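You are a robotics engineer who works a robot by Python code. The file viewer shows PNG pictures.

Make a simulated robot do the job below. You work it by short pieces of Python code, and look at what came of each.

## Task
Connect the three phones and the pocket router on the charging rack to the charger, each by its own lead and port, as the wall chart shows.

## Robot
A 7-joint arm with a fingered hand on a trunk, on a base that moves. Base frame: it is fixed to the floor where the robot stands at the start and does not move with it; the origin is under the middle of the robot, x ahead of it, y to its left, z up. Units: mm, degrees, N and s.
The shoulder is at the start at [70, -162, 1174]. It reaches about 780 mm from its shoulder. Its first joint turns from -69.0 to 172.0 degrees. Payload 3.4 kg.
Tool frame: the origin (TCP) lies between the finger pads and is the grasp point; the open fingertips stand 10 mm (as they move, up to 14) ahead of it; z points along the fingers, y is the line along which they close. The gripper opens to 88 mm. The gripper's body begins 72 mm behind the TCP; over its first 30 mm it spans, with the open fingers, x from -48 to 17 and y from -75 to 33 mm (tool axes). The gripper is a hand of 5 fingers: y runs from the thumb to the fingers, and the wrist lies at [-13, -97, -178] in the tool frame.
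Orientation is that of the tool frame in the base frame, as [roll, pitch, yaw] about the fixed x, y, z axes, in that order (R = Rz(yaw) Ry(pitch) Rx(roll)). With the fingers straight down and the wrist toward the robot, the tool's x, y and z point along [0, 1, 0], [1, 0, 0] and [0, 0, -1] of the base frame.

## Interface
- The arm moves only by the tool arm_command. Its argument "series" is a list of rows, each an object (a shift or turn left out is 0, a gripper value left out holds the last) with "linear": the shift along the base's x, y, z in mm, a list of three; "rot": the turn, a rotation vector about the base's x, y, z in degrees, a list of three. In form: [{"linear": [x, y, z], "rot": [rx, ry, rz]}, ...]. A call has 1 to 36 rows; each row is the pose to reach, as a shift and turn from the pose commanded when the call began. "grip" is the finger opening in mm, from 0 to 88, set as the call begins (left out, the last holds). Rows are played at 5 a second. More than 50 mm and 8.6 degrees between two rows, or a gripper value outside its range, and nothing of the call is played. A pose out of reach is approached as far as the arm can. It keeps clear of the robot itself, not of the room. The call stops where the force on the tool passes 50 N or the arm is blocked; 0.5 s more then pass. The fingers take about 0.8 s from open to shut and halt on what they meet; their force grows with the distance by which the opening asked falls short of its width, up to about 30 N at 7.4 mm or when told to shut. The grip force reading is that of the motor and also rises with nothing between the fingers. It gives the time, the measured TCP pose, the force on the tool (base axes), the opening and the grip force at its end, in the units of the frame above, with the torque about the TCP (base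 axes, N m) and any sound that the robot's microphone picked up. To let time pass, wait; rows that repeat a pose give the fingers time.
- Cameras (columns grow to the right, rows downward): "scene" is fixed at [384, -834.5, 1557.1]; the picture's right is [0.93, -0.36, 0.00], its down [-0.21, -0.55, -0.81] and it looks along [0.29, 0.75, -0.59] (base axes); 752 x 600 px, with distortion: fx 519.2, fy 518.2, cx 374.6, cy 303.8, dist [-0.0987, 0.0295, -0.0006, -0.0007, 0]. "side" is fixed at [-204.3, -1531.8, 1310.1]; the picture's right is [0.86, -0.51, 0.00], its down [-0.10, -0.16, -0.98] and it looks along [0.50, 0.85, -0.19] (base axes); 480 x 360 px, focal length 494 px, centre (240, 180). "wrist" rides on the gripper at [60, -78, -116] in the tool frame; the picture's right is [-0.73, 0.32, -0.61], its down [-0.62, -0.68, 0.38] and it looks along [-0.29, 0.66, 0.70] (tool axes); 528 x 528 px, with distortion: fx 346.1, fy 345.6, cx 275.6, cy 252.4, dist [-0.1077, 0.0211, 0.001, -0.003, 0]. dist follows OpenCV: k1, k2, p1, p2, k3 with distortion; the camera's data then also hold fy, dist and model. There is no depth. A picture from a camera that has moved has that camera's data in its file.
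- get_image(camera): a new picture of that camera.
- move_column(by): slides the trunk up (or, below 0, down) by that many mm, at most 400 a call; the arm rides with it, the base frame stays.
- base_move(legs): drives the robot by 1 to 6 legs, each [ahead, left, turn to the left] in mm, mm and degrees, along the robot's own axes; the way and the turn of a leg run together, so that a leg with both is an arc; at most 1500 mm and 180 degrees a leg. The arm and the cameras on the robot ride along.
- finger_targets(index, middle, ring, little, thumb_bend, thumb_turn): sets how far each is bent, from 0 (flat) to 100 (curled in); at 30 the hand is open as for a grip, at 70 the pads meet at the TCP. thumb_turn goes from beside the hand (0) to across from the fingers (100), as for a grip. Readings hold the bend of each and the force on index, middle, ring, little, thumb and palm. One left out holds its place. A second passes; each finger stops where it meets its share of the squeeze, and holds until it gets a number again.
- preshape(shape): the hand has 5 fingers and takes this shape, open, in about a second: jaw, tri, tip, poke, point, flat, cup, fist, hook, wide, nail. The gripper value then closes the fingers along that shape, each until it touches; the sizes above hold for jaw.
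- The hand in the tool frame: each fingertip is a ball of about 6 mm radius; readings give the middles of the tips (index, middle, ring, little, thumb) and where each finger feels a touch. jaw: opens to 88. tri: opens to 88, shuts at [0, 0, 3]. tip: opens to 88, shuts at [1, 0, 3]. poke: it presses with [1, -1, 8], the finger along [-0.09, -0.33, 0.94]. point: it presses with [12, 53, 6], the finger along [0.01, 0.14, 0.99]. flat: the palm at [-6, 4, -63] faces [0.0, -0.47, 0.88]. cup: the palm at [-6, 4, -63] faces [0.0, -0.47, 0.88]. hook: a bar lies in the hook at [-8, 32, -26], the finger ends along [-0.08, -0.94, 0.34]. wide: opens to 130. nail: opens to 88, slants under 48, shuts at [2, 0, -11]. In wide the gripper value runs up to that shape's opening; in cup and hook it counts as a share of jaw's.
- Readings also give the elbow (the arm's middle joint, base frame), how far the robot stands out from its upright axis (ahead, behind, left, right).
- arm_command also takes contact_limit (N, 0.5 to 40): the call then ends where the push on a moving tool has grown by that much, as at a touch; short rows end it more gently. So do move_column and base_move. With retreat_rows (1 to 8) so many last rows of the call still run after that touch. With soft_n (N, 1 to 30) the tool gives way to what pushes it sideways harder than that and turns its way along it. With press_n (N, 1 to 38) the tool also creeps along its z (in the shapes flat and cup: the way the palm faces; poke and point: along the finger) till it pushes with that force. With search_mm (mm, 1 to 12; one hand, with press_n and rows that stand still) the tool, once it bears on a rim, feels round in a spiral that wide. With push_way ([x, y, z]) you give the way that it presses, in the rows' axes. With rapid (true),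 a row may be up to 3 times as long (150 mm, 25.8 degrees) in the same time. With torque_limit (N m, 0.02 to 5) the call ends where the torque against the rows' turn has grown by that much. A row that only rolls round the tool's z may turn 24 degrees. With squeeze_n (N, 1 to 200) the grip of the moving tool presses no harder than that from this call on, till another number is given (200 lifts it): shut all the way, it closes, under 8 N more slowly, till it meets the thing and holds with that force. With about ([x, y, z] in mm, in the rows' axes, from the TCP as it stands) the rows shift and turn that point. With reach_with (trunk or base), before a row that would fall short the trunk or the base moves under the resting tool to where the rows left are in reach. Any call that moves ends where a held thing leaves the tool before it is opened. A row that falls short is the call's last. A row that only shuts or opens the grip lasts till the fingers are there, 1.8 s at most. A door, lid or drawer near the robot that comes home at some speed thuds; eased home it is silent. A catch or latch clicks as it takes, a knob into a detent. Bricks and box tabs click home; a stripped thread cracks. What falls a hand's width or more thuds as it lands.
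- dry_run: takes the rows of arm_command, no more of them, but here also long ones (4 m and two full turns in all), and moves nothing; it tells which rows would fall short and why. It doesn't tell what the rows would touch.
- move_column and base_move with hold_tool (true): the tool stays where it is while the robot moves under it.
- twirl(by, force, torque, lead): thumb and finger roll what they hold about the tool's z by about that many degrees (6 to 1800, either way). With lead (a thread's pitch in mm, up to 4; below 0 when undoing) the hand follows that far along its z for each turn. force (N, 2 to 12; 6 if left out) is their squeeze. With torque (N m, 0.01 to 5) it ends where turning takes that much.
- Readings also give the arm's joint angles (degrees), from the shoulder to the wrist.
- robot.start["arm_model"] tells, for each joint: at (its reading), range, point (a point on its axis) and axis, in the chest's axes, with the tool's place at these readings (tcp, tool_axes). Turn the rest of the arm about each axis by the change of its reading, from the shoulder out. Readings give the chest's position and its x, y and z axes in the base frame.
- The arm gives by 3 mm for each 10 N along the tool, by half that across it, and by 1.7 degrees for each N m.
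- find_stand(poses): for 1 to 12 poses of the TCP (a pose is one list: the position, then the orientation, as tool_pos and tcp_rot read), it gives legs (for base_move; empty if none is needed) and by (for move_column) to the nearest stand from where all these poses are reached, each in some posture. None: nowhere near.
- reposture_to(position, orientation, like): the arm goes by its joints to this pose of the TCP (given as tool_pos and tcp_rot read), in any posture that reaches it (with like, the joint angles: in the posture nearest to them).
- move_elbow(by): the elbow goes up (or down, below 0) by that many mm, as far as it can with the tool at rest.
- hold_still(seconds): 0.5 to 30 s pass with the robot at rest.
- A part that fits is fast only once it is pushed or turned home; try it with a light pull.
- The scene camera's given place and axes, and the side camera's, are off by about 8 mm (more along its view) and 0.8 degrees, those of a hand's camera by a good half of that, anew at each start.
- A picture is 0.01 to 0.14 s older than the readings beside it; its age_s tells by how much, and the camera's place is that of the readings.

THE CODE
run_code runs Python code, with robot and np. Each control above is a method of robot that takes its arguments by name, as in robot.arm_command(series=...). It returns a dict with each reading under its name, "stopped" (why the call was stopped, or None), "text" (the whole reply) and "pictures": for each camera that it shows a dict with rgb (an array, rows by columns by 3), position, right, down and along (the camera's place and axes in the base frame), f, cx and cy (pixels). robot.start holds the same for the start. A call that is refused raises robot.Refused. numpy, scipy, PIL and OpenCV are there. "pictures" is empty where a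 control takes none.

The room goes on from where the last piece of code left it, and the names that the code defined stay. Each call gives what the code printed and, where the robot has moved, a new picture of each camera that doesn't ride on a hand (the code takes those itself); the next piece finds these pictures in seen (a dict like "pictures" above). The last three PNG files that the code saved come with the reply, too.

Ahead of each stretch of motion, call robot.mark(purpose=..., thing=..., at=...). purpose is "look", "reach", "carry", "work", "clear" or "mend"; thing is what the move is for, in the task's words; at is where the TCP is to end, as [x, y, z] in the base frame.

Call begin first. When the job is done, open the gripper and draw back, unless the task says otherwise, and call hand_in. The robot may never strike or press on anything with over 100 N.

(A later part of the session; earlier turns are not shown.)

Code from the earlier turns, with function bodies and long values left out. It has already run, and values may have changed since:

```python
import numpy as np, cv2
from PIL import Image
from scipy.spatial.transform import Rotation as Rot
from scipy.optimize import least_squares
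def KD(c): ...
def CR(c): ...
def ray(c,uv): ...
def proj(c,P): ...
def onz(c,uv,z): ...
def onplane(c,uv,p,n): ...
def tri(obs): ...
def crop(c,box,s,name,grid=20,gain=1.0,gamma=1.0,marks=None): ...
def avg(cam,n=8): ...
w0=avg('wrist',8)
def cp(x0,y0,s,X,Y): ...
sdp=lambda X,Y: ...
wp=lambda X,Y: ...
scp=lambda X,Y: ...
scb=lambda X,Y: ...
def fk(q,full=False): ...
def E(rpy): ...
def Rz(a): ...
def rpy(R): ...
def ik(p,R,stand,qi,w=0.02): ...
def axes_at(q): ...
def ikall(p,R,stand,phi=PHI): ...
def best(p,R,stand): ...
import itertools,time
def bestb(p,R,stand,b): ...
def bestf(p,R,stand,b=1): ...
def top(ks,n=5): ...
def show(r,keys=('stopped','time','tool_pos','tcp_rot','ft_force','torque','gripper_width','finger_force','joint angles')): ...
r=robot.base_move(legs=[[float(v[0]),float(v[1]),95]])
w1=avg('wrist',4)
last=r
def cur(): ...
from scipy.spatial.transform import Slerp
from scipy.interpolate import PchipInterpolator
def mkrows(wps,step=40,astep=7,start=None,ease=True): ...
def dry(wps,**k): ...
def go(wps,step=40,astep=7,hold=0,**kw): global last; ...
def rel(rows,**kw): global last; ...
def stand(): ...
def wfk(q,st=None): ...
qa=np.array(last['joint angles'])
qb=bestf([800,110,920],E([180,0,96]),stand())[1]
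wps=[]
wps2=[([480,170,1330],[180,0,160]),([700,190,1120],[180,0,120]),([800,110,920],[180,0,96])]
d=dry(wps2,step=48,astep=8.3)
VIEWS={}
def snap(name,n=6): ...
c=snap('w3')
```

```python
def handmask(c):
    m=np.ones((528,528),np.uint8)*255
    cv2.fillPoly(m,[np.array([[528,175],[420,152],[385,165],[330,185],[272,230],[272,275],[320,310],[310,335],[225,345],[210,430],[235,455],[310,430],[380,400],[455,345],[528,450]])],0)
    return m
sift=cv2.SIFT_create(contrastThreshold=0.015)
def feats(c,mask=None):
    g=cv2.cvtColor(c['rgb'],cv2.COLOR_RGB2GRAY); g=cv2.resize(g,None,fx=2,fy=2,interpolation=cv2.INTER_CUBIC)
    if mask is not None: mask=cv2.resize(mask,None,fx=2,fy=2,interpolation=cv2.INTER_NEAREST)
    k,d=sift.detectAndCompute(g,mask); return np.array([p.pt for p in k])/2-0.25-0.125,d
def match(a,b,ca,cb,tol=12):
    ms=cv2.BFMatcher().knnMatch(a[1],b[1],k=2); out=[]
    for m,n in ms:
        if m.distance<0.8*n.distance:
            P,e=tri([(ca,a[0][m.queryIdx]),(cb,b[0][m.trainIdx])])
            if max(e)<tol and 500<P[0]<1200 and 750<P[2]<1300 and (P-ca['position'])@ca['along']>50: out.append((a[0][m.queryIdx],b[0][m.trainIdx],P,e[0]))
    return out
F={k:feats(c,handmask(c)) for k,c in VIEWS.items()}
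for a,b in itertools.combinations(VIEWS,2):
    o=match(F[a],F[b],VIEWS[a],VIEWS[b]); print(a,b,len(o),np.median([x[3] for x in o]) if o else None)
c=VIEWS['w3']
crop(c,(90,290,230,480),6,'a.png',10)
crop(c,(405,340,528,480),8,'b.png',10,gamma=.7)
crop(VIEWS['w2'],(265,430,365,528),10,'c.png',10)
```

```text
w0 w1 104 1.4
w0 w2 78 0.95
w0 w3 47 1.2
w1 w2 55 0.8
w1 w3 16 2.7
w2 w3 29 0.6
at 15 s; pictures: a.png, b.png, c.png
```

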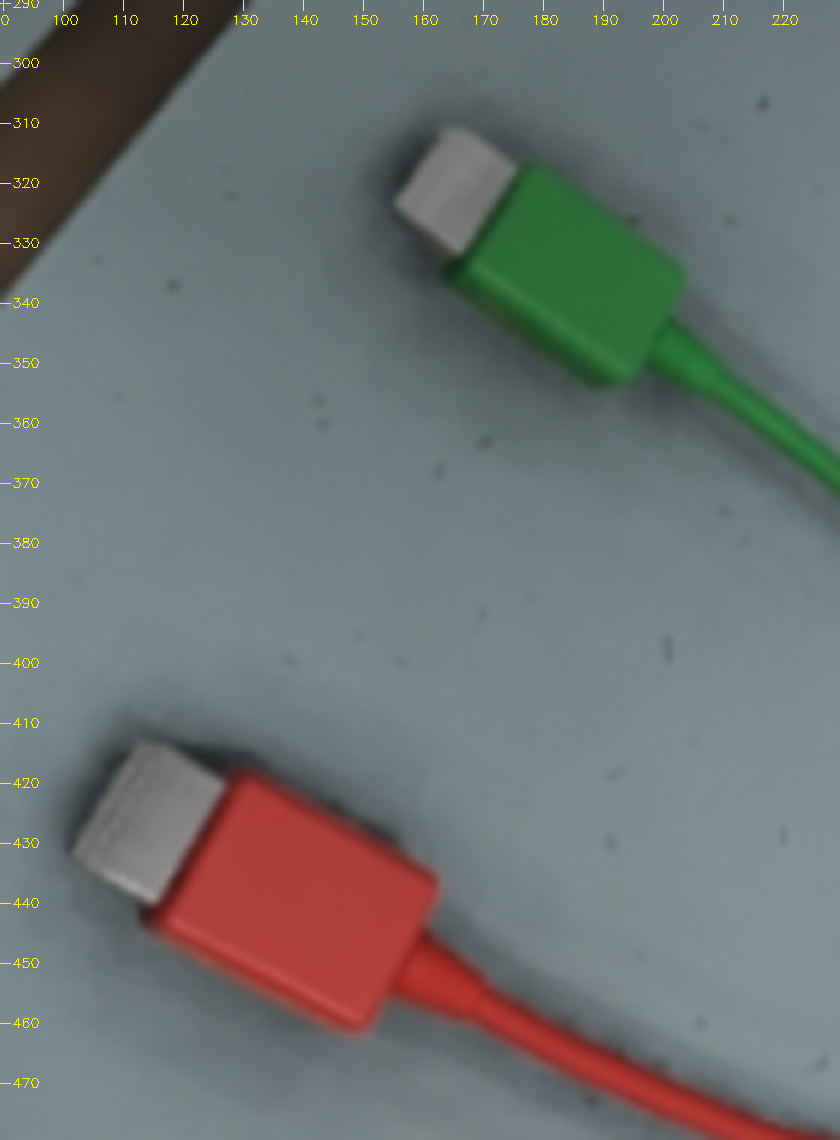

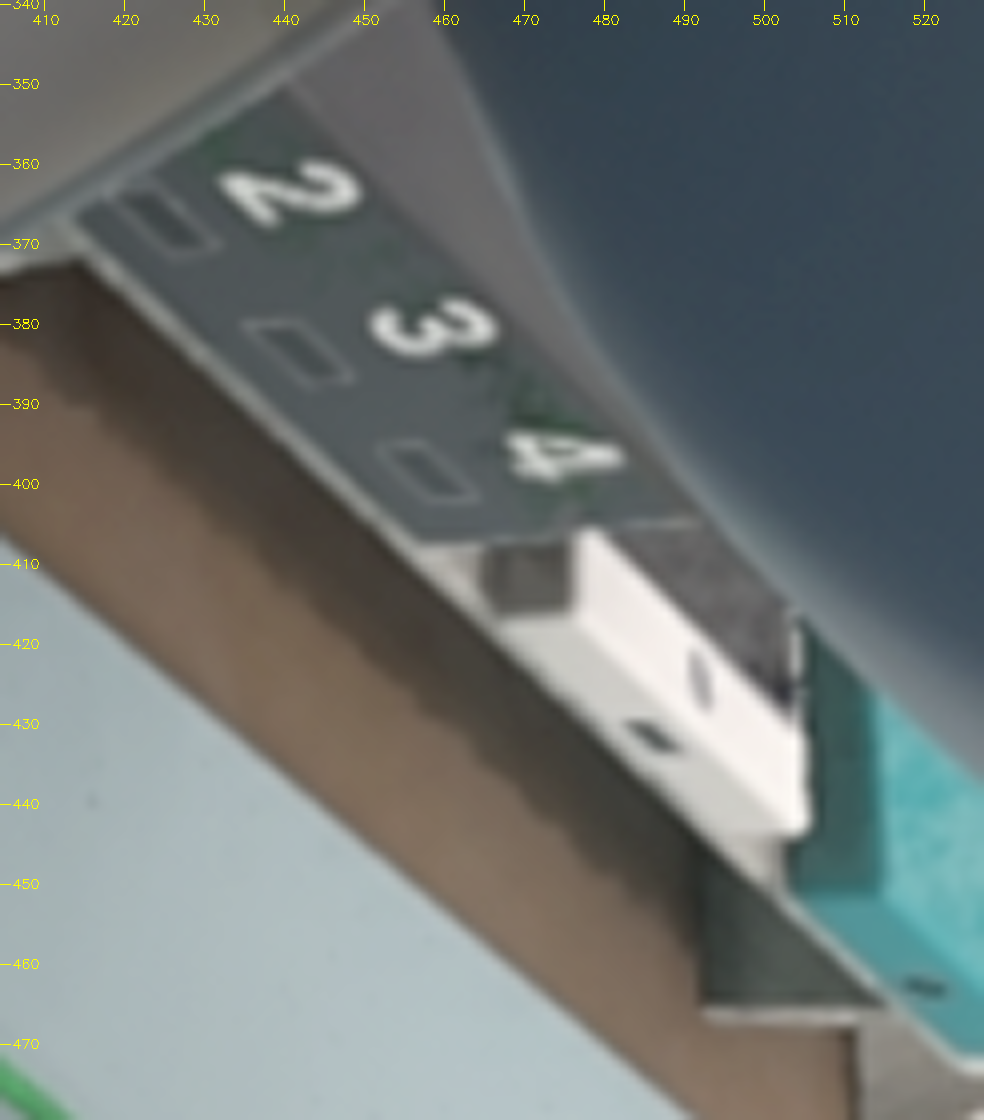

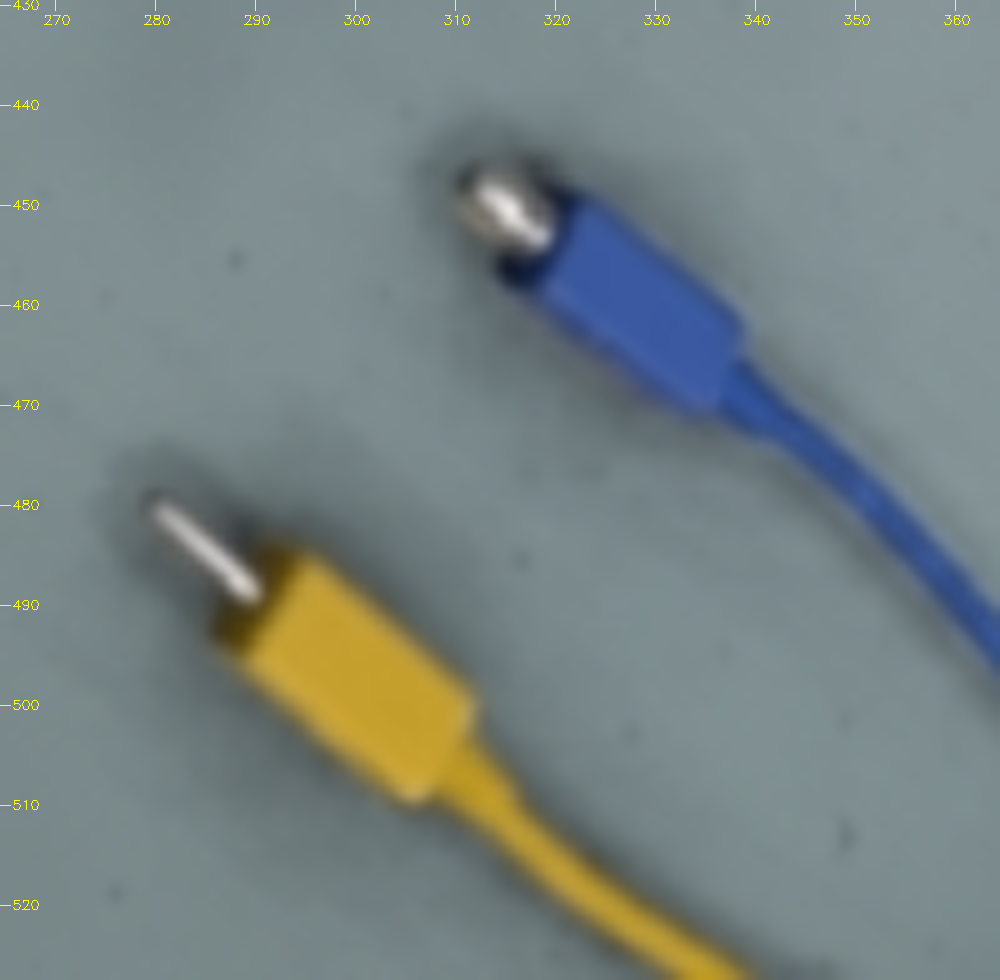

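```python
DL=np.zeros(6) # camera-frame shift (mm), turn (deg)
def fix(c,d=None,e=None):
    d=DL if d is None else d
    C=CR(c).T; u,_,vt=np.linalg.svd(C); C=u@vt
    p=np.array(c['position'],float)+C@d[:3]; C=C@Rot.from_rotvec(np.radians(d[3:])).as_matrix()
    if e is not None: p=p+e[:3]; C=Rot.from_rotvec(np.radians(e[3:])).as_matrix()@C
    o=dict(c); o.update(position=p,right=C[:,0],down=C[:,1],along=C[:,2]); return o
def und(c,uv):
    K,D=KD(c); p=cv2.undistortPointsIter(np.array(uv,float).reshape(-1,1,2),K,D,None,None,(3,100,1e-9))[:,0]
    return np.c_[p,np.ones(len(p))]
PAIRS={}
for a,b in itertools.combinations(VIEWS,2):
    o=match(F[a],F[b],VIEWS[a],VIEWS[b],6)
    if len(o)>5: PAIRS[a,b]=(und(VIEWS[a],[x[0] for x in o]),und(VIEWS[b],[x[1] for x in o]))
def epi(ca,cb,xa,xb):
    da=xa@CR(ca); db=xb@CR(cb); t=cb['position']-ca['position']; t=t/np.linalg.norm(t)
    la=np.cross(db,t)@CR(ca).T; lb=np.cross(t,da)@CR(cb).T
    return 346*np.sum(np.cross(t,da)*db,1)/np.sqrt(la[:,0]**2+la[:,1]**2+lb[:,0]**2+lb[:,1]**2)
def calib(PAIRS,sp=0.3,sr=0.04,sig=0.3,extra=None):
    names=sorted({k for p in PAIRS for k in p})
    def f(x):
        C={k:fix(VIEWS[k],x[:6],x[6+6*i:12+6*i]) for i,k in enumerate(names)}
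        e=np.concatenate([epi(C[a],C[b],*v) for (a,b),v in PAIRS.items()])/sig
        e=np.sign(e)*np.sqrt(2*np.log1p(e**2/2))
        return np.r_[e,x[:3]/4,x[3:6]/0.5,x[6:]/np.tile([sp]*3+[sr]*3,len(names)),extra(x[:6],C) if extra else []]
    r=least_squares(f,np.r_[DL,np.zeros(6*len(names))])
    cov=np.linalg.inv(r.jac.T@r.jac); x=r.x
    C={k:fix(VIEWS[k],x[:6],x[6+6*i:12+6*i]) for i,k in enumerate(names)}
    print('DL',x[:6],'+-',np.sqrt(np.diag(cov))[:6])
    for i,k in enumerate(names): print(k,x[6+6*i:12+6*i])
    print({p:(len(v[0]),round(float(np.median(abs(epi(C[p[0]],C[p[1]],*v)))),2)) for p,v in PAIRS.items()})
    return x[:6],C
DL,CC=calib(PAIRS)
c=fix(VIEWS['w3']); p,R=c['tool']
print('cam in tool',R.T@(c['position']-p), R.T@(VIEWS['w3']['position']-p))
tips=np.array(c['tips'])@R.T+p
crop(c,(225,200,365,420),6,'a.png',10,gamma=.6,marks=np.r_[proj(c,tips),proj(VIEWS['w3'],tips)])
print(proj(c,tips),proj(VIEWS['w3'],tips))
```

```text
DL [-2.55  4.91  2.65 -0.21 -0.08 -0.1 ] +- [1.5  1.16 1.63 0.06 0.05 0.08]
w0 [-0.04 -0.04 -0.1  -0.02  0.03  0.02]
w1 [ 0.03 -0.03 -0.01  0.01  0.01 -0.01]
w2 [-0.04  0.24 -0.09  0.03 -0.   -0.01]
w3 [ 0.05 -0.17  0.21 -0.02 -0.01 -0.01]
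{('w0', 'w1'): (102, 0.11), ('w0', 'w2'): (75, 0.15), ('w0', 'w3'): (43, 0.28), ('w1', 'w2'): (54, 0.11), ('w1', 'w3'): (13, 0.62), ('w2', 'w3'): (24, 0.31)}
cam in tool [  59.67  -79.91 -109.62] [  61.64  -77.48 -114.9 ]
[[289.68 258.14]
 [309.88 275.9 ]
 [332.71 289.21]
 [365.35 295.09]
 [255.   370.24]] [[283.7  269.42]
 [303.79 286.55]
 [326.39 299.48]
 [358.51 305.3 ]
 [248.47 381.76]]
at 15 s; pictures: a.png
```

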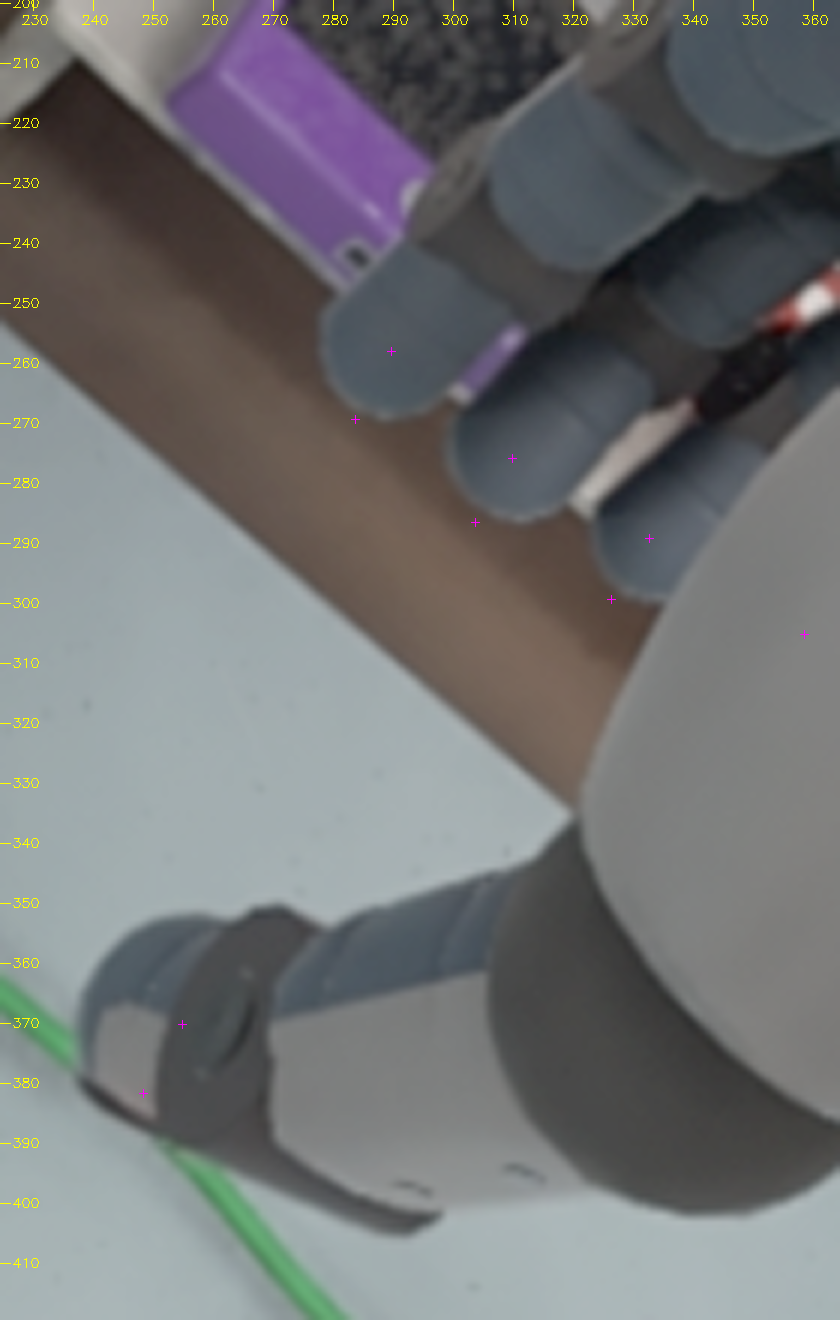

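```python
V=lambda k:fix(VIEWS[k])
def ortho(c,O,ex,ey,rx,ry,s,name=None,gamma=1,grid=5,marks=None,ret=False):
    O,ex,ey=map(lambda a:np.array(a,float),(O,ex,ey))
    xs=np.arange(rx[0],rx[1],1/s);ys=np.arange(ry[1],ry[0],-1/s)
    X,Y=np.meshgrid(xs,ys);P=O+X[...,None]*ex+Y[...,None]*ey
    q=(P-c['position'])@CR(c).T; x=q[...,0]/q[...,2];y=q[...,1]/q[...,2]; K,D=KD(c); r2=x*x+y*y; k=1+D[0]*r2+D[1]*r2*r2
    u=K[0,0]*(x*k+2*D[2]*x*y+D[3]*(r2+2*x*x))+K[0,2]; v=K[1,1]*(y*k+D[2]*(r2+2*y*y)+2*D[3]*x*y)+K[1,2]
    u[q[...,2]<=0]=-10
    a=cv2.remap(c['rgb'],u.astype(np.float32),v.astype(np.float32),cv2.INTER_CUBIC)
    if ret: return a
    a=(255*(a/255.)**gamma).astype(np.uint8).copy()
    if grid:
        for gx in np.arange(np.ceil(rx[0]/grid)*grid,rx[1],grid):
            Xp=int(round((gx-rx[0])*s)); cv2.line(a,(Xp,0),(Xp,8),(255,255,0),1); cv2.putText(a,'%g'%gx,(Xp-12,22),0,.42,(255,255,0),1)
            for gy in np.arange(np.ceil(ry[0]/grid)*grid,ry[1],grid):
                Yp=int(round((ry[1]-gy)*s)); cv2.circle(a,(Xp,Yp),1,(255,255,0),-1)
        for gy in np.arange(np.ceil(ry[0]/grid)*grid,ry[1],grid):
            Yp=int(round((ry[1]-gy)*s)); cv2.line(a,(0,Yp),(8,Yp),(255,255,0),1); cv2.putText(a,'%g'%gy,(10,Yp+4),0,.42,(255,255,0),1)
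    if marks is not None:
        for m in np.atleast_2d(marks): cv2.drawMarker(a,(int(round((m[0]-rx[0])*s)),int(round((ry[1]-m[1])*s))),(255,0,255),cv2.MARKER_CROSS,11,1)
    if name: Image.fromarray(a).save(name)
    return a
print('mat corner',tri([(V('w3'),(189,223.2)),(V('w0'),wp(278,401))]))
print('mat corner2',tri([(V('w3'),(175,211)),(V('w0'),wp(243,365))]))
print('n2',tri([(V('w3'),(441,363.8)),(V('w0'),wp(1000,778))]))
ims=[ortho(V(k),[0,0,803],[1,0,0],[0,1,0],(600,960),(20,260),3,grid=20) for k in ('w0','w3')]
Image.fromarray(np.vstack(ims)).save('a.png')
ims=[ortho(V(k),[0,0,803],[1,0,0],[0,1,0],(600,960),(20,260),3,grid=20) for k in ('w1','w2')]
Image.fromarray(np.vstack(ims)).save('b.png')
```

```text
mat corner (array([886.58, 162.18, 806.17]), [0.3, 0.3])
mat corner2 (array([883.88, 176.58, 808.66]), [0.5, 0.5])
n2 (array([913.7 , -77.42, 873.89]), [0.0, 0.0])
at 15 s; pictures: a.png, b.png
```

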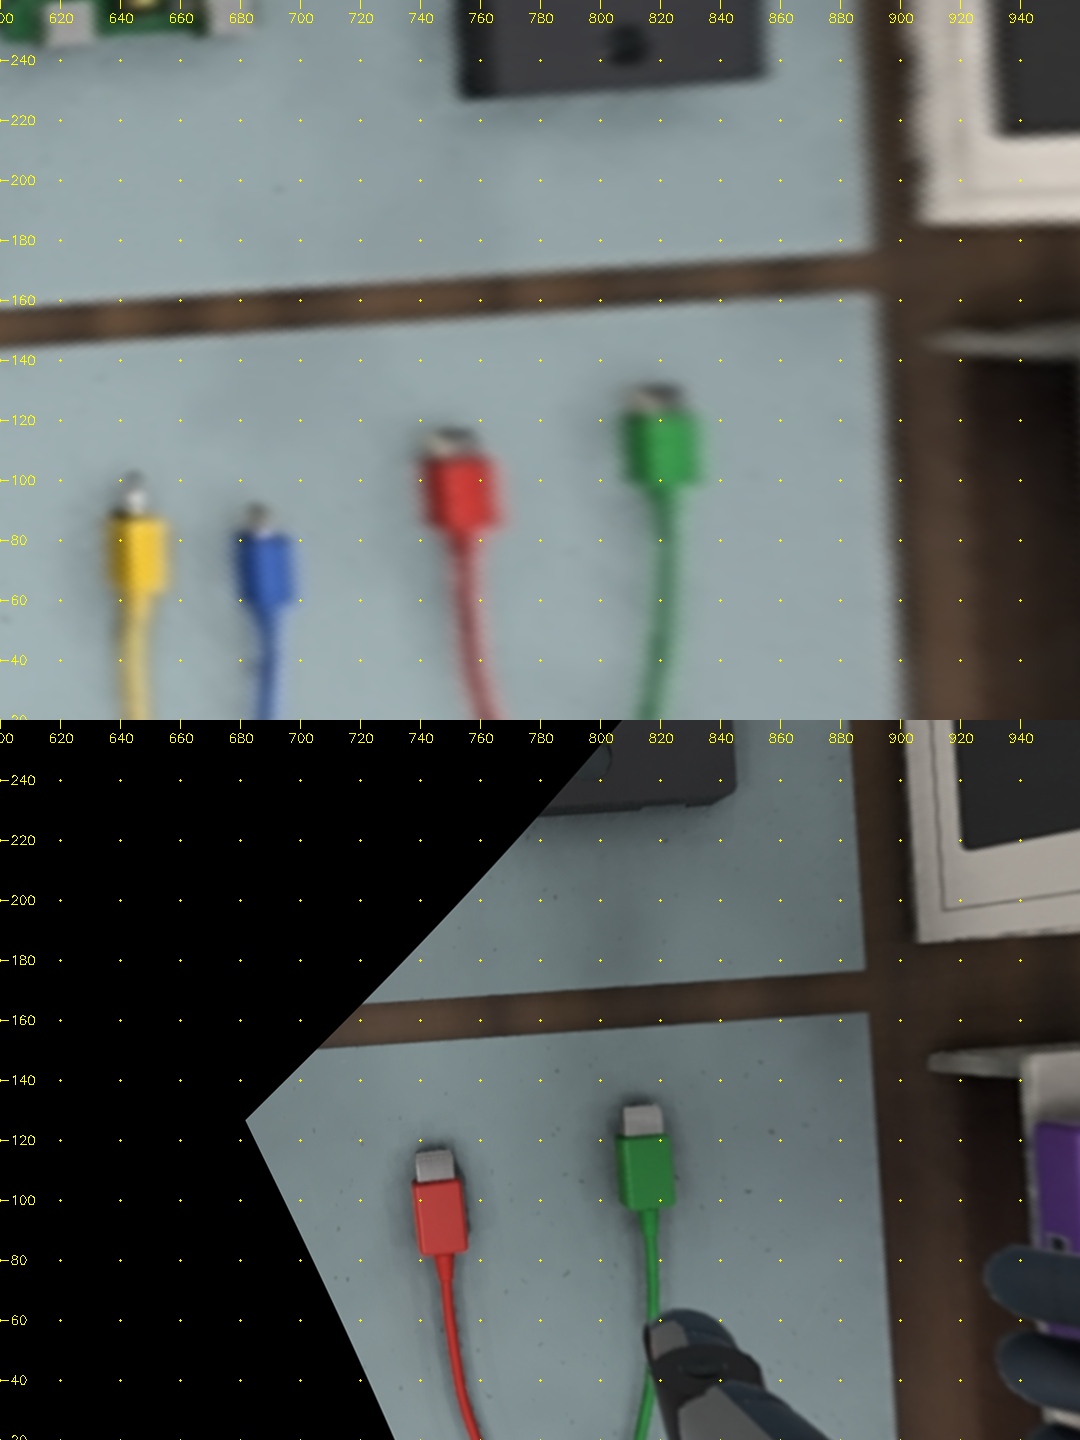

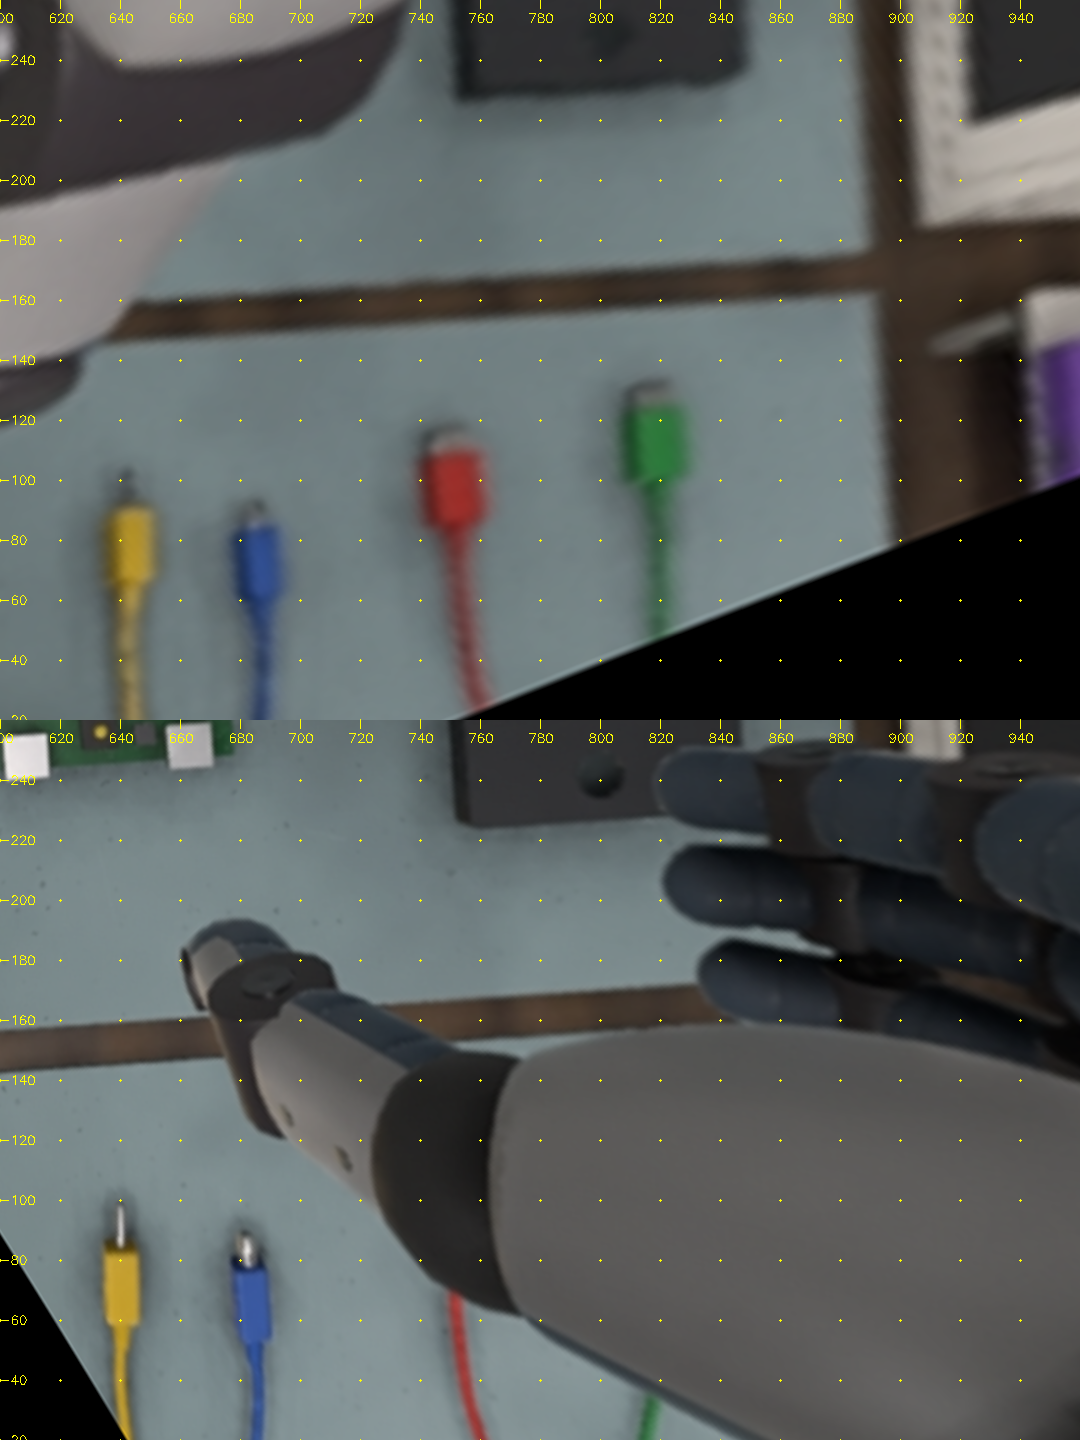

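```python
last=robot.preshape(shape='tri'); print(last['gripper_width'],last['fingertips'])
go([([811,109,850],[180,0,94])],grip=32,step=30)
print(last['fingertips'],last['bend'])
c=snap('w4'); crop(c,(0,0,528,528),2,'a.png',50)
a=[ortho(V(k),[0,0,815],[1,0,0],[0,1,0],(790,835),(80,140),14,grid=5) for k in ('w3','w4')]
Image.fromarray(np.hstack(a)).save('b.png')
```

```text
87.3 [[6.3, 48.8, 2.9], [-6.8, 50.0, 2.8], [-22.1, -6.1, -44.3], [-30.9, -8.8, -46.8], [-0.1, -49.9, 1.1]]
stopped: None | time: 16.8 | tool_pos: [811.7, 107.3, 849.2] | tcp_rot: [-179.9, 0.0, 94.2] | ft_force: [0.3, 0.2, -0.5] | torque: [0.01, -0.02, 0.01] | gripper_width: 28.1 | finger_force: 0.1 | joint angles: [51.9, 55.5, -126.6, 84.1, -146.9, 59.7, -12.8]
[[7.4, 17.8, 3.0], [-7.1, 19.6, 3.7], [-20.4, -6.5, -47.1], [-30.5, -7.0, -52.9], [-0.5, -17.0, 1.4]] [59.0, 58.0, 96.0, 97.0, 58.0, 100.0]
at 17 s; pictures: scene, side, a.png, b.png
```

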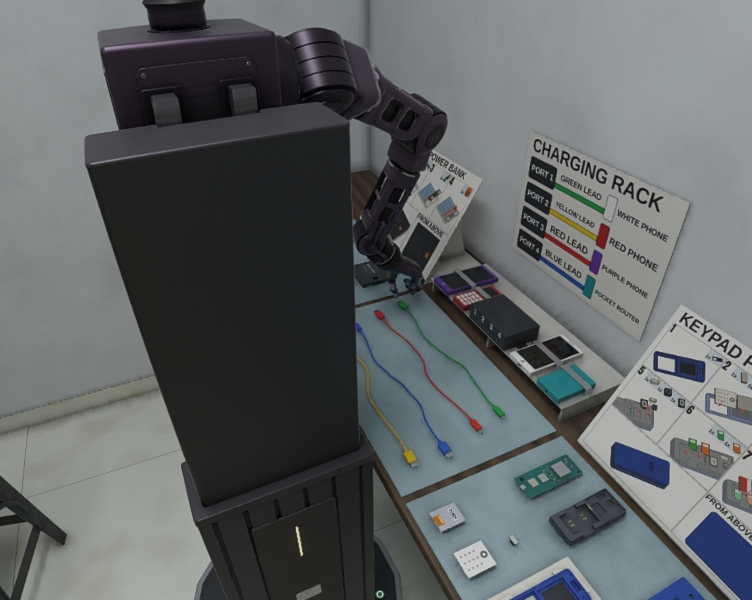

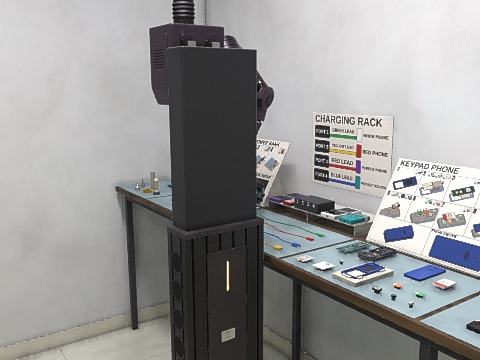

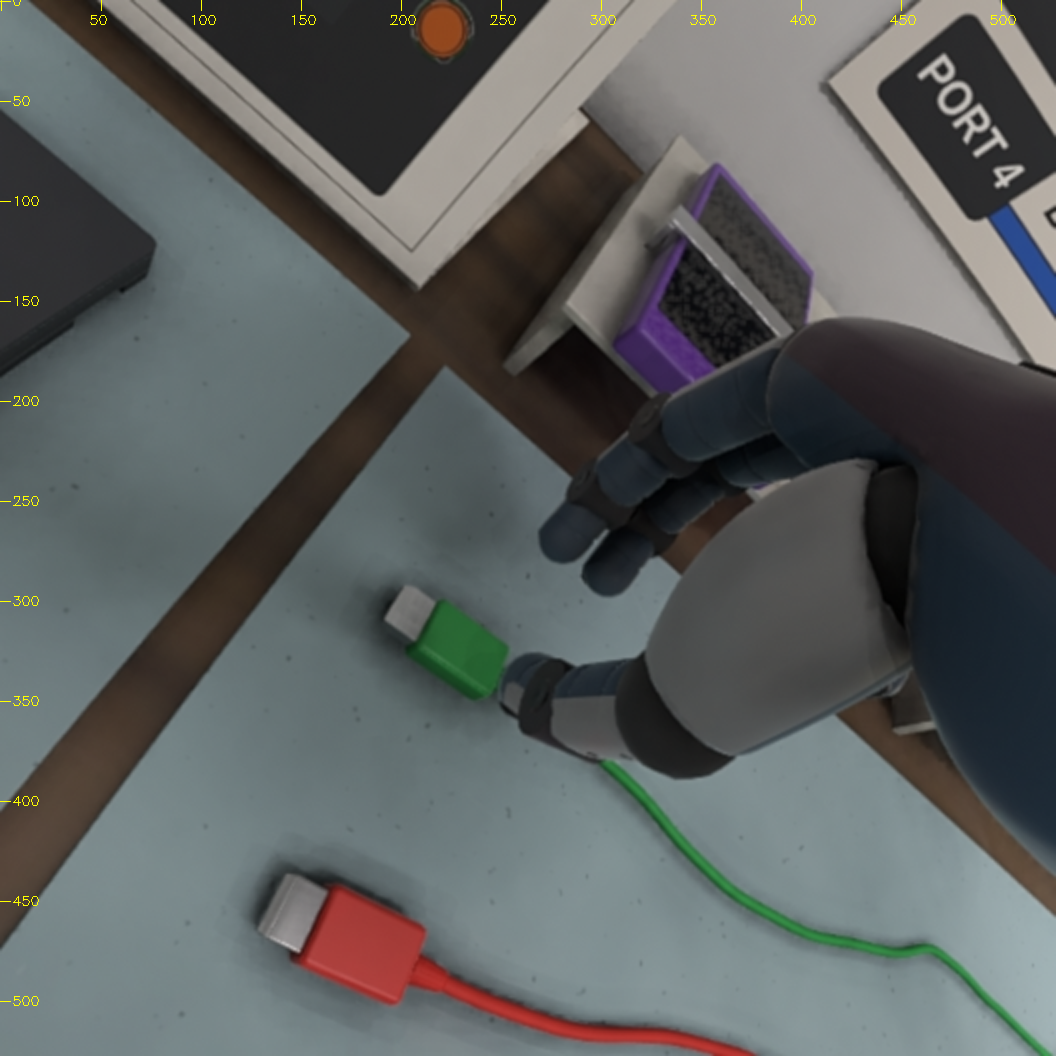

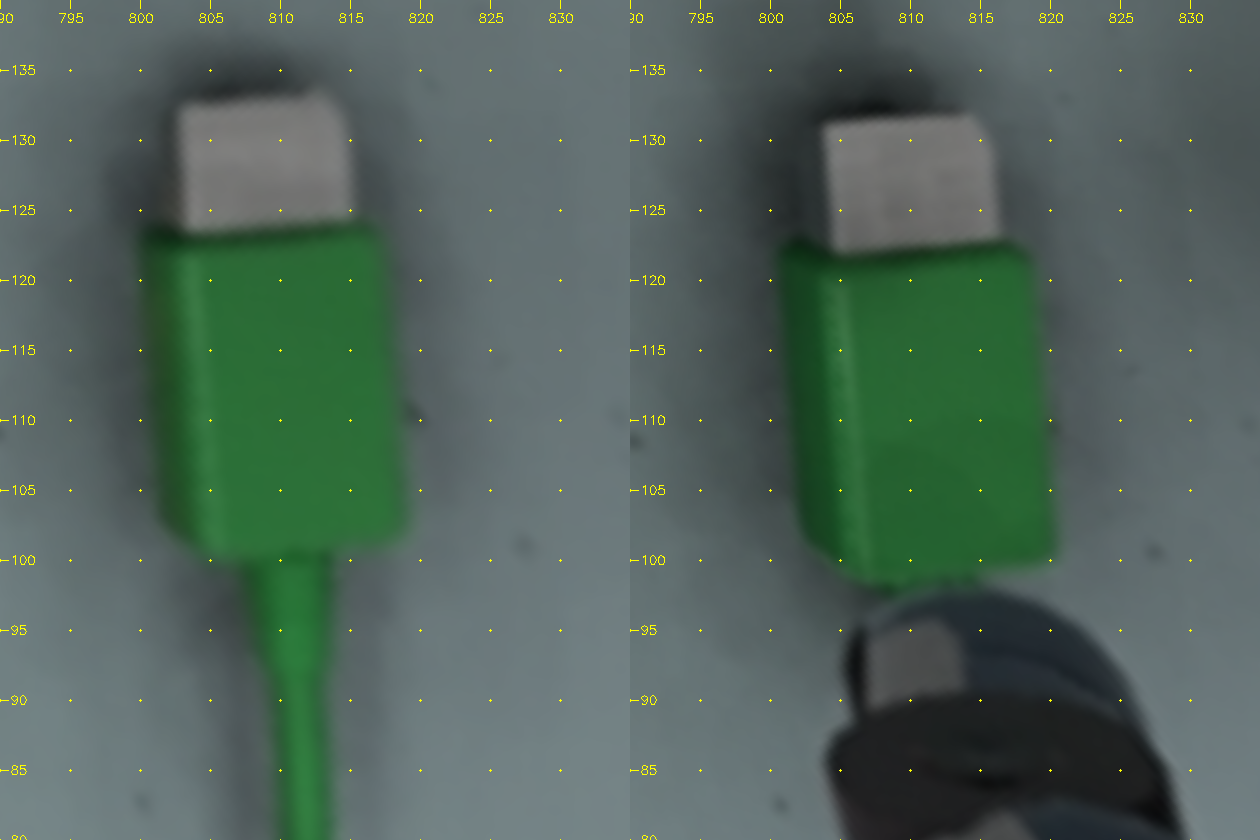

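```python
def addview(k,others=None,tol=5,minn=6):
    F[k]=feats(VIEWS[k],handmask(VIEWS[k]))
    for a in (others or list(F)):
        if a==k: continue
        o=match(F[a],F[k],V(a),V(k),tol)
        if len(o)>=minn: PAIRS[a,k]=(und(VIEWS[a],[x[0] for x in o]),und(VIEWS[k],[x[1] for x in o]))
addview('w4')
TIPOBS=[('w3',0,(289.5,257.5)),('w3',1,(310.5,275)),('w3',4,(255.5,370)),('w4',0,(281.5,269)),('w4',1,(303.5,285.7))]
def tipres(d,C):
    out=[]
    for k,i,uv in TIPOBS:
        c=fix(VIEWS[k],d); p,R=c['tool']; out.append((proj(c,R@np.array(c['tips'][i])+p)-uv)/1.0)
    return np.concatenate(out)
DL,CC=calib(PAIRS,sp=0.8,sr=0.1,extra=tipres); print(tipres(DL,0))
def flow(ca,cb,z,rx,ry,s=4,win=24):
    A=ortho(ca,[0,0,z],[1,0,0],[0,1,0],rx,ry,s,ret=True);B=ortho(cb,[0,0,z],[1,0,0],[0,1,0],rx,ry,s,ret=True)
    hp=lambda a:(lambda g:g-cv2.GaussianBlur(g,(0,0),2*s))(cv2.cvtColor(a,cv2.COLOR_RGB2GRAY).astype(np.float32))
    return hp(A),hp(B)
A,B=flow(V('w3'),V('w4'),807,(700,920),(20,240))
Image.fromarray(np.clip(np.dstack([A,B,B])*10+128,0,255).astype(np.uint8)).save('a.png')
```

```text
DL [-3.84  5.56  3.6  -0.24 -0.02 -0.1 ] +- [0.3  0.34 1.09 0.1  0.08 0.14]
w0 [ 0.04 -0.06 -0.15  0.    0.01  0.01]
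w1 [-0.04 -0.21 -0.03 -0.02  0.03  0.01]
w2 [ 0.41  0.02  0.19  0.02  0.01 -0.05]
w3 [ 0.32 -0.63  0.63 -0.01 -0.01 -0.01]
w4 [-0.72  0.88 -0.64 -0.05 -0.04  0.02]
{('w0', 'w1'): (102, 0.11), ('w0', 'w2'): (75, 0.15), ('w0', 'w3'): (43, 0.23), ('w1', 'w2'): (54, 0.12), ('w1', 'w3'): (13, 0.56), ('w2', 'w3'): (24, 0.32), ('w0', 'w4'): (28, 0.44), ('w1', 'w4'): (6, 0.59), ('w2', 'w4'): (9, 0.4), ('w3', 'w4'): (129, 0.19)}
[ 2.59 -0.85  1.8  -0.44  2.41 -0.75 -3.83  1.35 -3.37  0.98]
at 17 s; pictures: a.png
```

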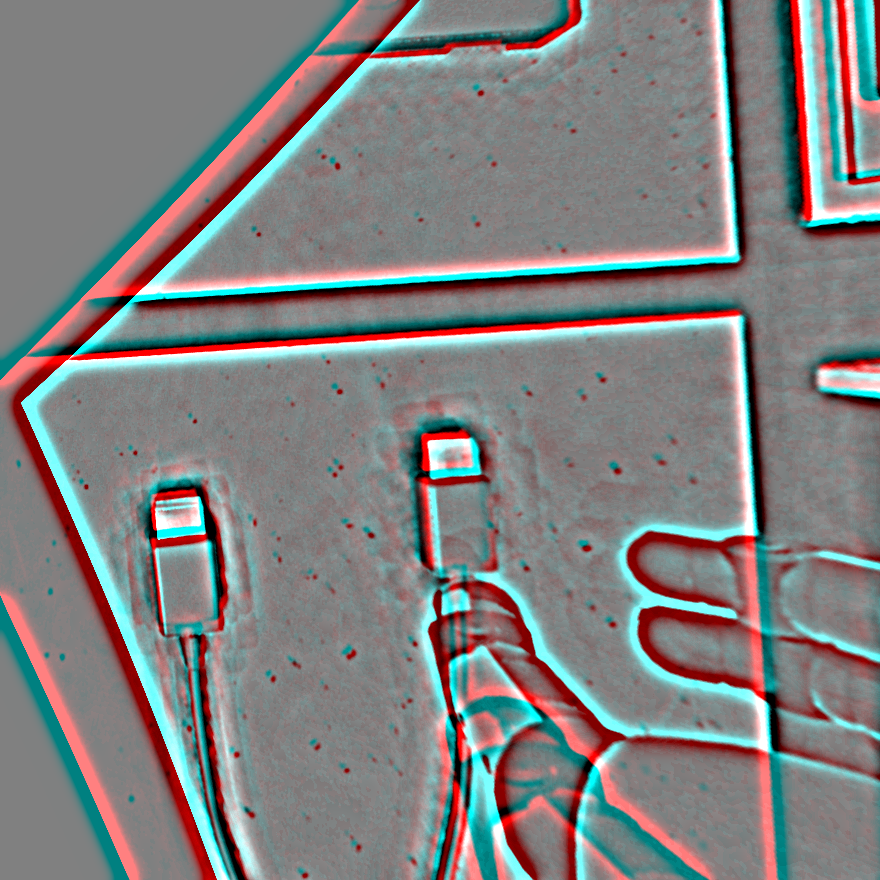

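```python
for k,c in VIEWS.items():
    p,R=c['tool']; print(k,R.T@(c['position']-p),np.degrees(Rot.from_matrix(R.T@CR(c).T).as_rotvec()))
for i in range(3):
    g=robot.get_image(camera='wrist'); print(g['text'],g['taken'],g['pictures']['wrist']['position'],g['pictures']['wrist']['along'])
h=robot.hold_still(seconds=0.5); print(h['text'])
g=robot.get_image(camera='wrist'); print(g['text'],g['pictures']['wrist']['position'])
```

```text
w0 [  61.64  -76.89 -116.43] [-39.29  45.44 136.23]
w1 [  59.85  -77.42 -116.56] [-39.42  45.68 136.15]
w2 [  60.51  -78.17 -116.2 ] [-39.43  45.62 135.99]
w3 [  61.64  -77.48 -114.9 ] [-39.29  45.72 136.18]
w4 [  61.    -77.14 -116.87] [-39.25  45.49 136.19]
taken  [730.5 162.5 966.2] [ 0.67 -0.24 -0.7 ]
taken  [730.5 162.5 966.2] [ 0.67 -0.24 -0.7 ]
taken  [730.5 162.5 966.2] [ 0.67 -0.24 -0.7 ]
time: 17.3
tool_pos: [811.8, 107.5, 849.5]
tcp_rot: [-179.9, -0.1, 94.3]
ft_force: [0.6, 0.1, -0.4]
mean force: [-0.01, 0.06, 0.01]
torque: [-0.02, 0.02, -0.02]
gripper_width: 31.7
finger_force: 0.1
shape: tri
bend: [56.0, 56.0, 95.0, 96.0, 55.0, 100.0]
finger forces: [0.1, 0.0, 0.0, 0.0, 0.0, 0.0]
fingertips: [[7.2, 22.4, 3.1], [-7.5, 22.3, 3.3], [-20.8, -6.0, -46.4], [-31.2, -7.3, -51.6], [0.1, -22.3, 1.2]]
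joint angles: [51.9, 55.6, -126.6, 84.1, -147.0, 59.8, -12.8]
elbow: [790.8, 31.6, 1273.1]
trunk travel left (down, up): [-890.0, 50.0]
robot x, y, heading: [405.4, -217.9, 95.3]
stands out: [367.0, 261.0, 261.0, 484.0]
chest position: [411.0, -215.4, 1406.1]
chest axes: [[-0.0875, 0.9962, -0.0003], [-0.9962, -0.0875, 0.0022], [0.0022, 0.0005, 1.0]]
taken [730.5 162.7 966.5]
at 17 s; pictures: scene, side
```

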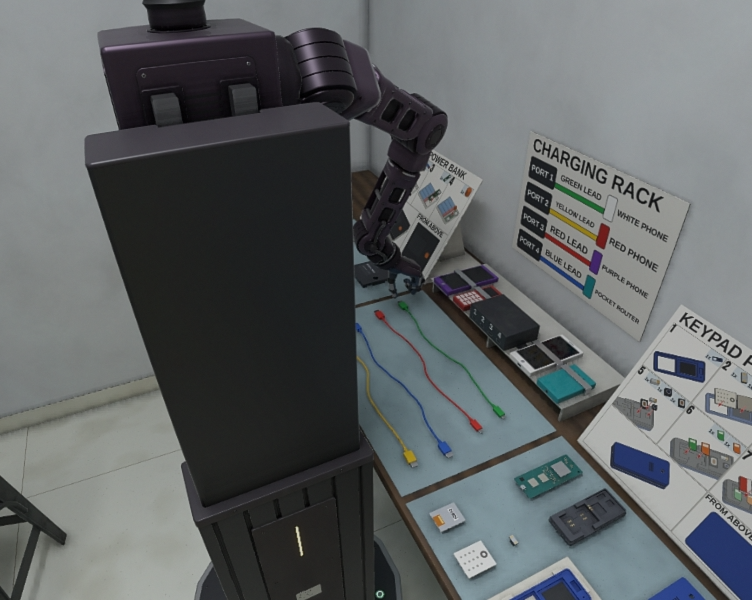

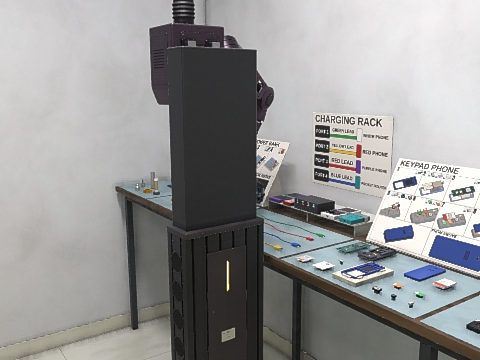

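```python
last=h
MP=np.array([60.5,-77.6,-116.2]); MR=Rot.from_rotvec(np.radians([-39.34,45.61,136.15])).as_matrix()
def fuse(c,usetool=True):
    if 'raw' not in c: c['raw']=(np.array(c['position'],float),CR(c).T)
    p,R=c['tool']; pc,C=c['raw']; u,_,vt=np.linalg.svd(C); C=u@vt
    p2=p+R@MP; C2=R@MR
    if usetool and np.linalg.norm(p2-pc)<3.5:
        pc=(pc+p2)/2; u,_,vt=np.linalg.svd(C+C2); C=u@vt
    c.update(position=pc,right=C[:,0],down=C[:,1],along=C[:,2])
for c in VIEWS.values(): fuse(c)
VIEWS['w4']['tips']=h['fingertips']
ERR={k:np.zeros(6) for k in VIEWS}; ZM=807.
def V(k): return fix(VIEWS[k],DL,ERR.get(k))
def toolof(k):
    c=fix(VIEWS[k],np.zeros(6),ERR.get(k)); R=CR(c).T@MR.T; return c['position']-R@MP,R
def tcam(d=None):
    return fix(dict(VIEWS['w0'],position=MP,right=MR[:,0],down=MR[:,1],along=MR[:,2]),DL if d is None else d)
def specks(c,thr=0.022):
    im=c['rgb'].astype(np.float32); g=np.log(im.mean(2)+3)
    sm=cv2.medianBlur(c['rgb'],5).astype(np.float32)+1
    rg=sm[...,0]/sm[...,1]; bg=sm[...,2]/sm[...,1]
    m=((rg>0.76)&(rg<0.935)&(bg>0.96)&(bg<1.1)&(sm[...,1]>75)).astype(np.uint8)&(handmask(c)>0)
    m=cv2.erode(m,np.ones((11,11),np.uint8),borderValue=0)
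    d=cv2.GaussianBlur(g,(0,0),2.6)-cv2.GaussianBlur(g,(0,0),0.9)
    mx=cv2.dilate(d,np.ones((5,5))); ys,xs=np.nonzero((d==mx)&(d>thr*0.6)&(m>0)); out=[]
    for x,y in zip(xs,ys):
        dx=(d[y,x+1]-d[y,x-1])/2;dy=(d[y+1,x]-d[y-1,x])/2
        H=np.array([[d[y,x+1]+d[y,x-1]-2*d[y,x],(d[y+1,x+1]+d[y-1,x-1]-d[y+1,x-1]-d[y-1,x+1])/4],[0,d[y+1,x]+d[y-1,x]-2*d[y,x]]]);H[1,0]=H[0,1]
        ev=np.linalg.eigvalsh(H)
        if ev[1]>=0 or ev[0]/ev[1]>5: continue
        o=-np.linalg.solve(H,[dx,dy]); out.append((x+o[0],y+o[1]))
    return und(c,out) if out else np.zeros((0,3))
def bp(c,x,z):
    d=x@CR(c); t=(z-c['position'][2])/d[:,2]; return c['position']+d*t[:,None],t
from scipy.spatial import cKDTree
SP={}; PL={}
def speckmatch(a,b,rad=4,tol=0.9):
    if len(SP[a])<4 or len(SP[b])<4: return None
    A,ta=bp(V(a),SP[a],ZM);B,tb=bp(V(b),SP[b],ZM)
    pr=[(i,j) for i,l in enumerate(cKDTree(B[:,:2]).query_ball_point(A[:,:2],rad)) for j in l if 0<ta[i]<420 and 0<tb[j]<420]
    if len(pr)<5: return None
    pr=np.array(pr); D=B[pr[:,1],:2]-A[pr[:,0],:2]
    n=(np.linalg.norm(D[:,None]-D[None],axis=2)<tol).sum(1); c0=D[n.argmax()]
    c0=D[np.linalg.norm(D-c0,axis=1)<tol].mean(0); ok=np.linalg.norm(D-c0,axis=1)<tol*1.2
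    if ok.sum()<6 or ok.sum()<0.3*len(pr): return None
    return SP[a][pr[ok,0]],SP[b][pr[ok,1]]
def addspecks(k):
    SP[k]=specks(VIEWS[k])
    for a in SP:
        if a!=k:
            m=speckmatch(a,k)
            if m is not None: PL[a,k]=m
for k in VIEWS: addspecks(k)
print({k:len(v) for k,v in SP.items()},{k:len(v[0]) for k,v in PL.items()})
def rob(e): return np.sign(e)*np.sqrt(2*np.log1p(e**2/2))
EXTRA=[]
def solve(free=None,glob=True,sp=0.55,sr=0.08,verbose=True):
    global DL,ZM
    names=list(free or VIEWS); off=7 if glob else 0
    prs=[(p,v) for p,v in PAIRS.items() if glob or p[0] in names or p[1] in names]
    pls=[(p,v) for p,v in PL.items() if glob or p[0] in names or p[1] in names]
    used={k for p,v in prs+pls for k in p}|set(names)
    def f(x):
        d,z=(x[:6],x[6]) if glob else (DL,ZM)
        Ee=dict(ERR); Ee.update({k:x[off+6*i:off+6+6*i] for i,k in enumerate(names)})
        C={k:fix(VIEWS[k],d,Ee.get(k)) for k in used}; out=[]
        for (a,b),v in prs: out.append(rob(epi(C[a],C[b],*v)/0.4)*min(1,np.sqrt(30/len(v[0]))))
        for (a,b),v in pls:
            A,ta=bp(C[a],v[0],z);B,tb=bp(C[b],v[1],z)
            out.append(rob(((A-B)[:,:2]*(346/np.hypot(ta,tb))[:,None]).ravel()/0.3)*min(1,np.sqrt(30/len(ta))))
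        out.append(x[off:]/np.tile([sp]*3+[sr]*3,len(names)))
        if glob:
            out+= [d[:3]/4,d[3:]/.5,[(z-807)/5]]
            tc=tcam(d)
            for k,i,uv in TIPOBS: out.append((proj(tc,VIEWS[k]['tips'][i])-uv)/1.0)
            for ex in EXTRA: out.append(ex(d,z,C))
        return np.concatenate(out)
    x0=np.r_[(np.r_[DL,ZM] if glob else []),np.concatenate([ERR.get(k,np.zeros(6)) for k in names])]
    r=least_squares(f,x0,max_nfev=15); x=r.x
    if glob: DL=x[:6];ZM=x[6]
    for i,k in enumerate(names): ERR[k]=x[off+6*i:off+6+6*i]
    if verbose:
        sd=np.sqrt(np.diag(np.linalg.inv(r.jac.T@r.jac)))
        if glob: print('DL,ZM',x[:7],'+-',sd[:7])
        for i,k in enumerate(names): print(k,ERR[k],'+-',sd[off+6*i:off+3+6*i],'tool',toolof(k)[0],rpy(toolof(k)[1]))
solve()
print([ (proj(tcam(),VIEWS[k]['tips'][i])-uv) for k,i,uv in TIPOBS])
a=[ortho(V(k),[0,0,ZM+8],[1,0,0],[0,1,0],(790,835),(80,140),14,grid=5) for k in ('w3','w4')]
Image.fromarray(np.hstack(a)).save('b.png')
a=[ortho(V(k),[0,0,ZM+8],[1,0,0],[0,1,0],(725,770),(65,125),14,grid=5) for k in ('w3','w4')]
Image.fromarray(np.hstack(a)).save('c.png')
```

```text
{'w0': 2, 'w1': 1, 'w2': 134, 'w3': 100, 'w4': 115} {('w2', 'w3'): 6, ('w2', 'w4'): 7, ('w3', 'w4'): 54}
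DL,ZM [ -4.63   3.58   1.04  -0.27   0.05  -0.15 805.53] +- [0.26 0.3  0.96 0.08 0.07 0.11 1.05]
w0 [-0.05  0.09 -0.21  0.04  0.06 -0.  ] +- [0.52 0.52 0.52] tool [ 245.71  119.83 1186.18] [-179.97   -0.15   90.08]
w1 [ 0.05  0.03  0.03  0.03 -0.02  0.08] +- [0.53 0.53 0.54] tool [ 266.84   17.53 1416.43] [-179.96   -0.07 -174.74]
w2 [-0.1  -0.02  0.23 -0.04  0.02 -0.03] +- [0.42 0.41 0.37] tool [663.46 244.35 996.23] [-169.89   -8.22  102.13]
w3 [ 0.57 -0.42  0.11 -0.01 -0.03 -0.05] +- [0.37 0.37 0.36] tool [799.95 107.93 919.52] [179.94  -0.02  95.95]
w4 [-0.47  0.33 -0.15  0.01 -0.03  0.02] +- [0.38 0.37 0.38] tool [811.4  107.96 849.33] [-179.88   -0.02   94.22]
[array([0.16, 1.99]), array([-0.99,  1.99]), array([0.08, 0.06]), array([ 0.54, -3.02]), array([-0.01, -0.93])]
at 17 s; pictures: b.png, c.png
```

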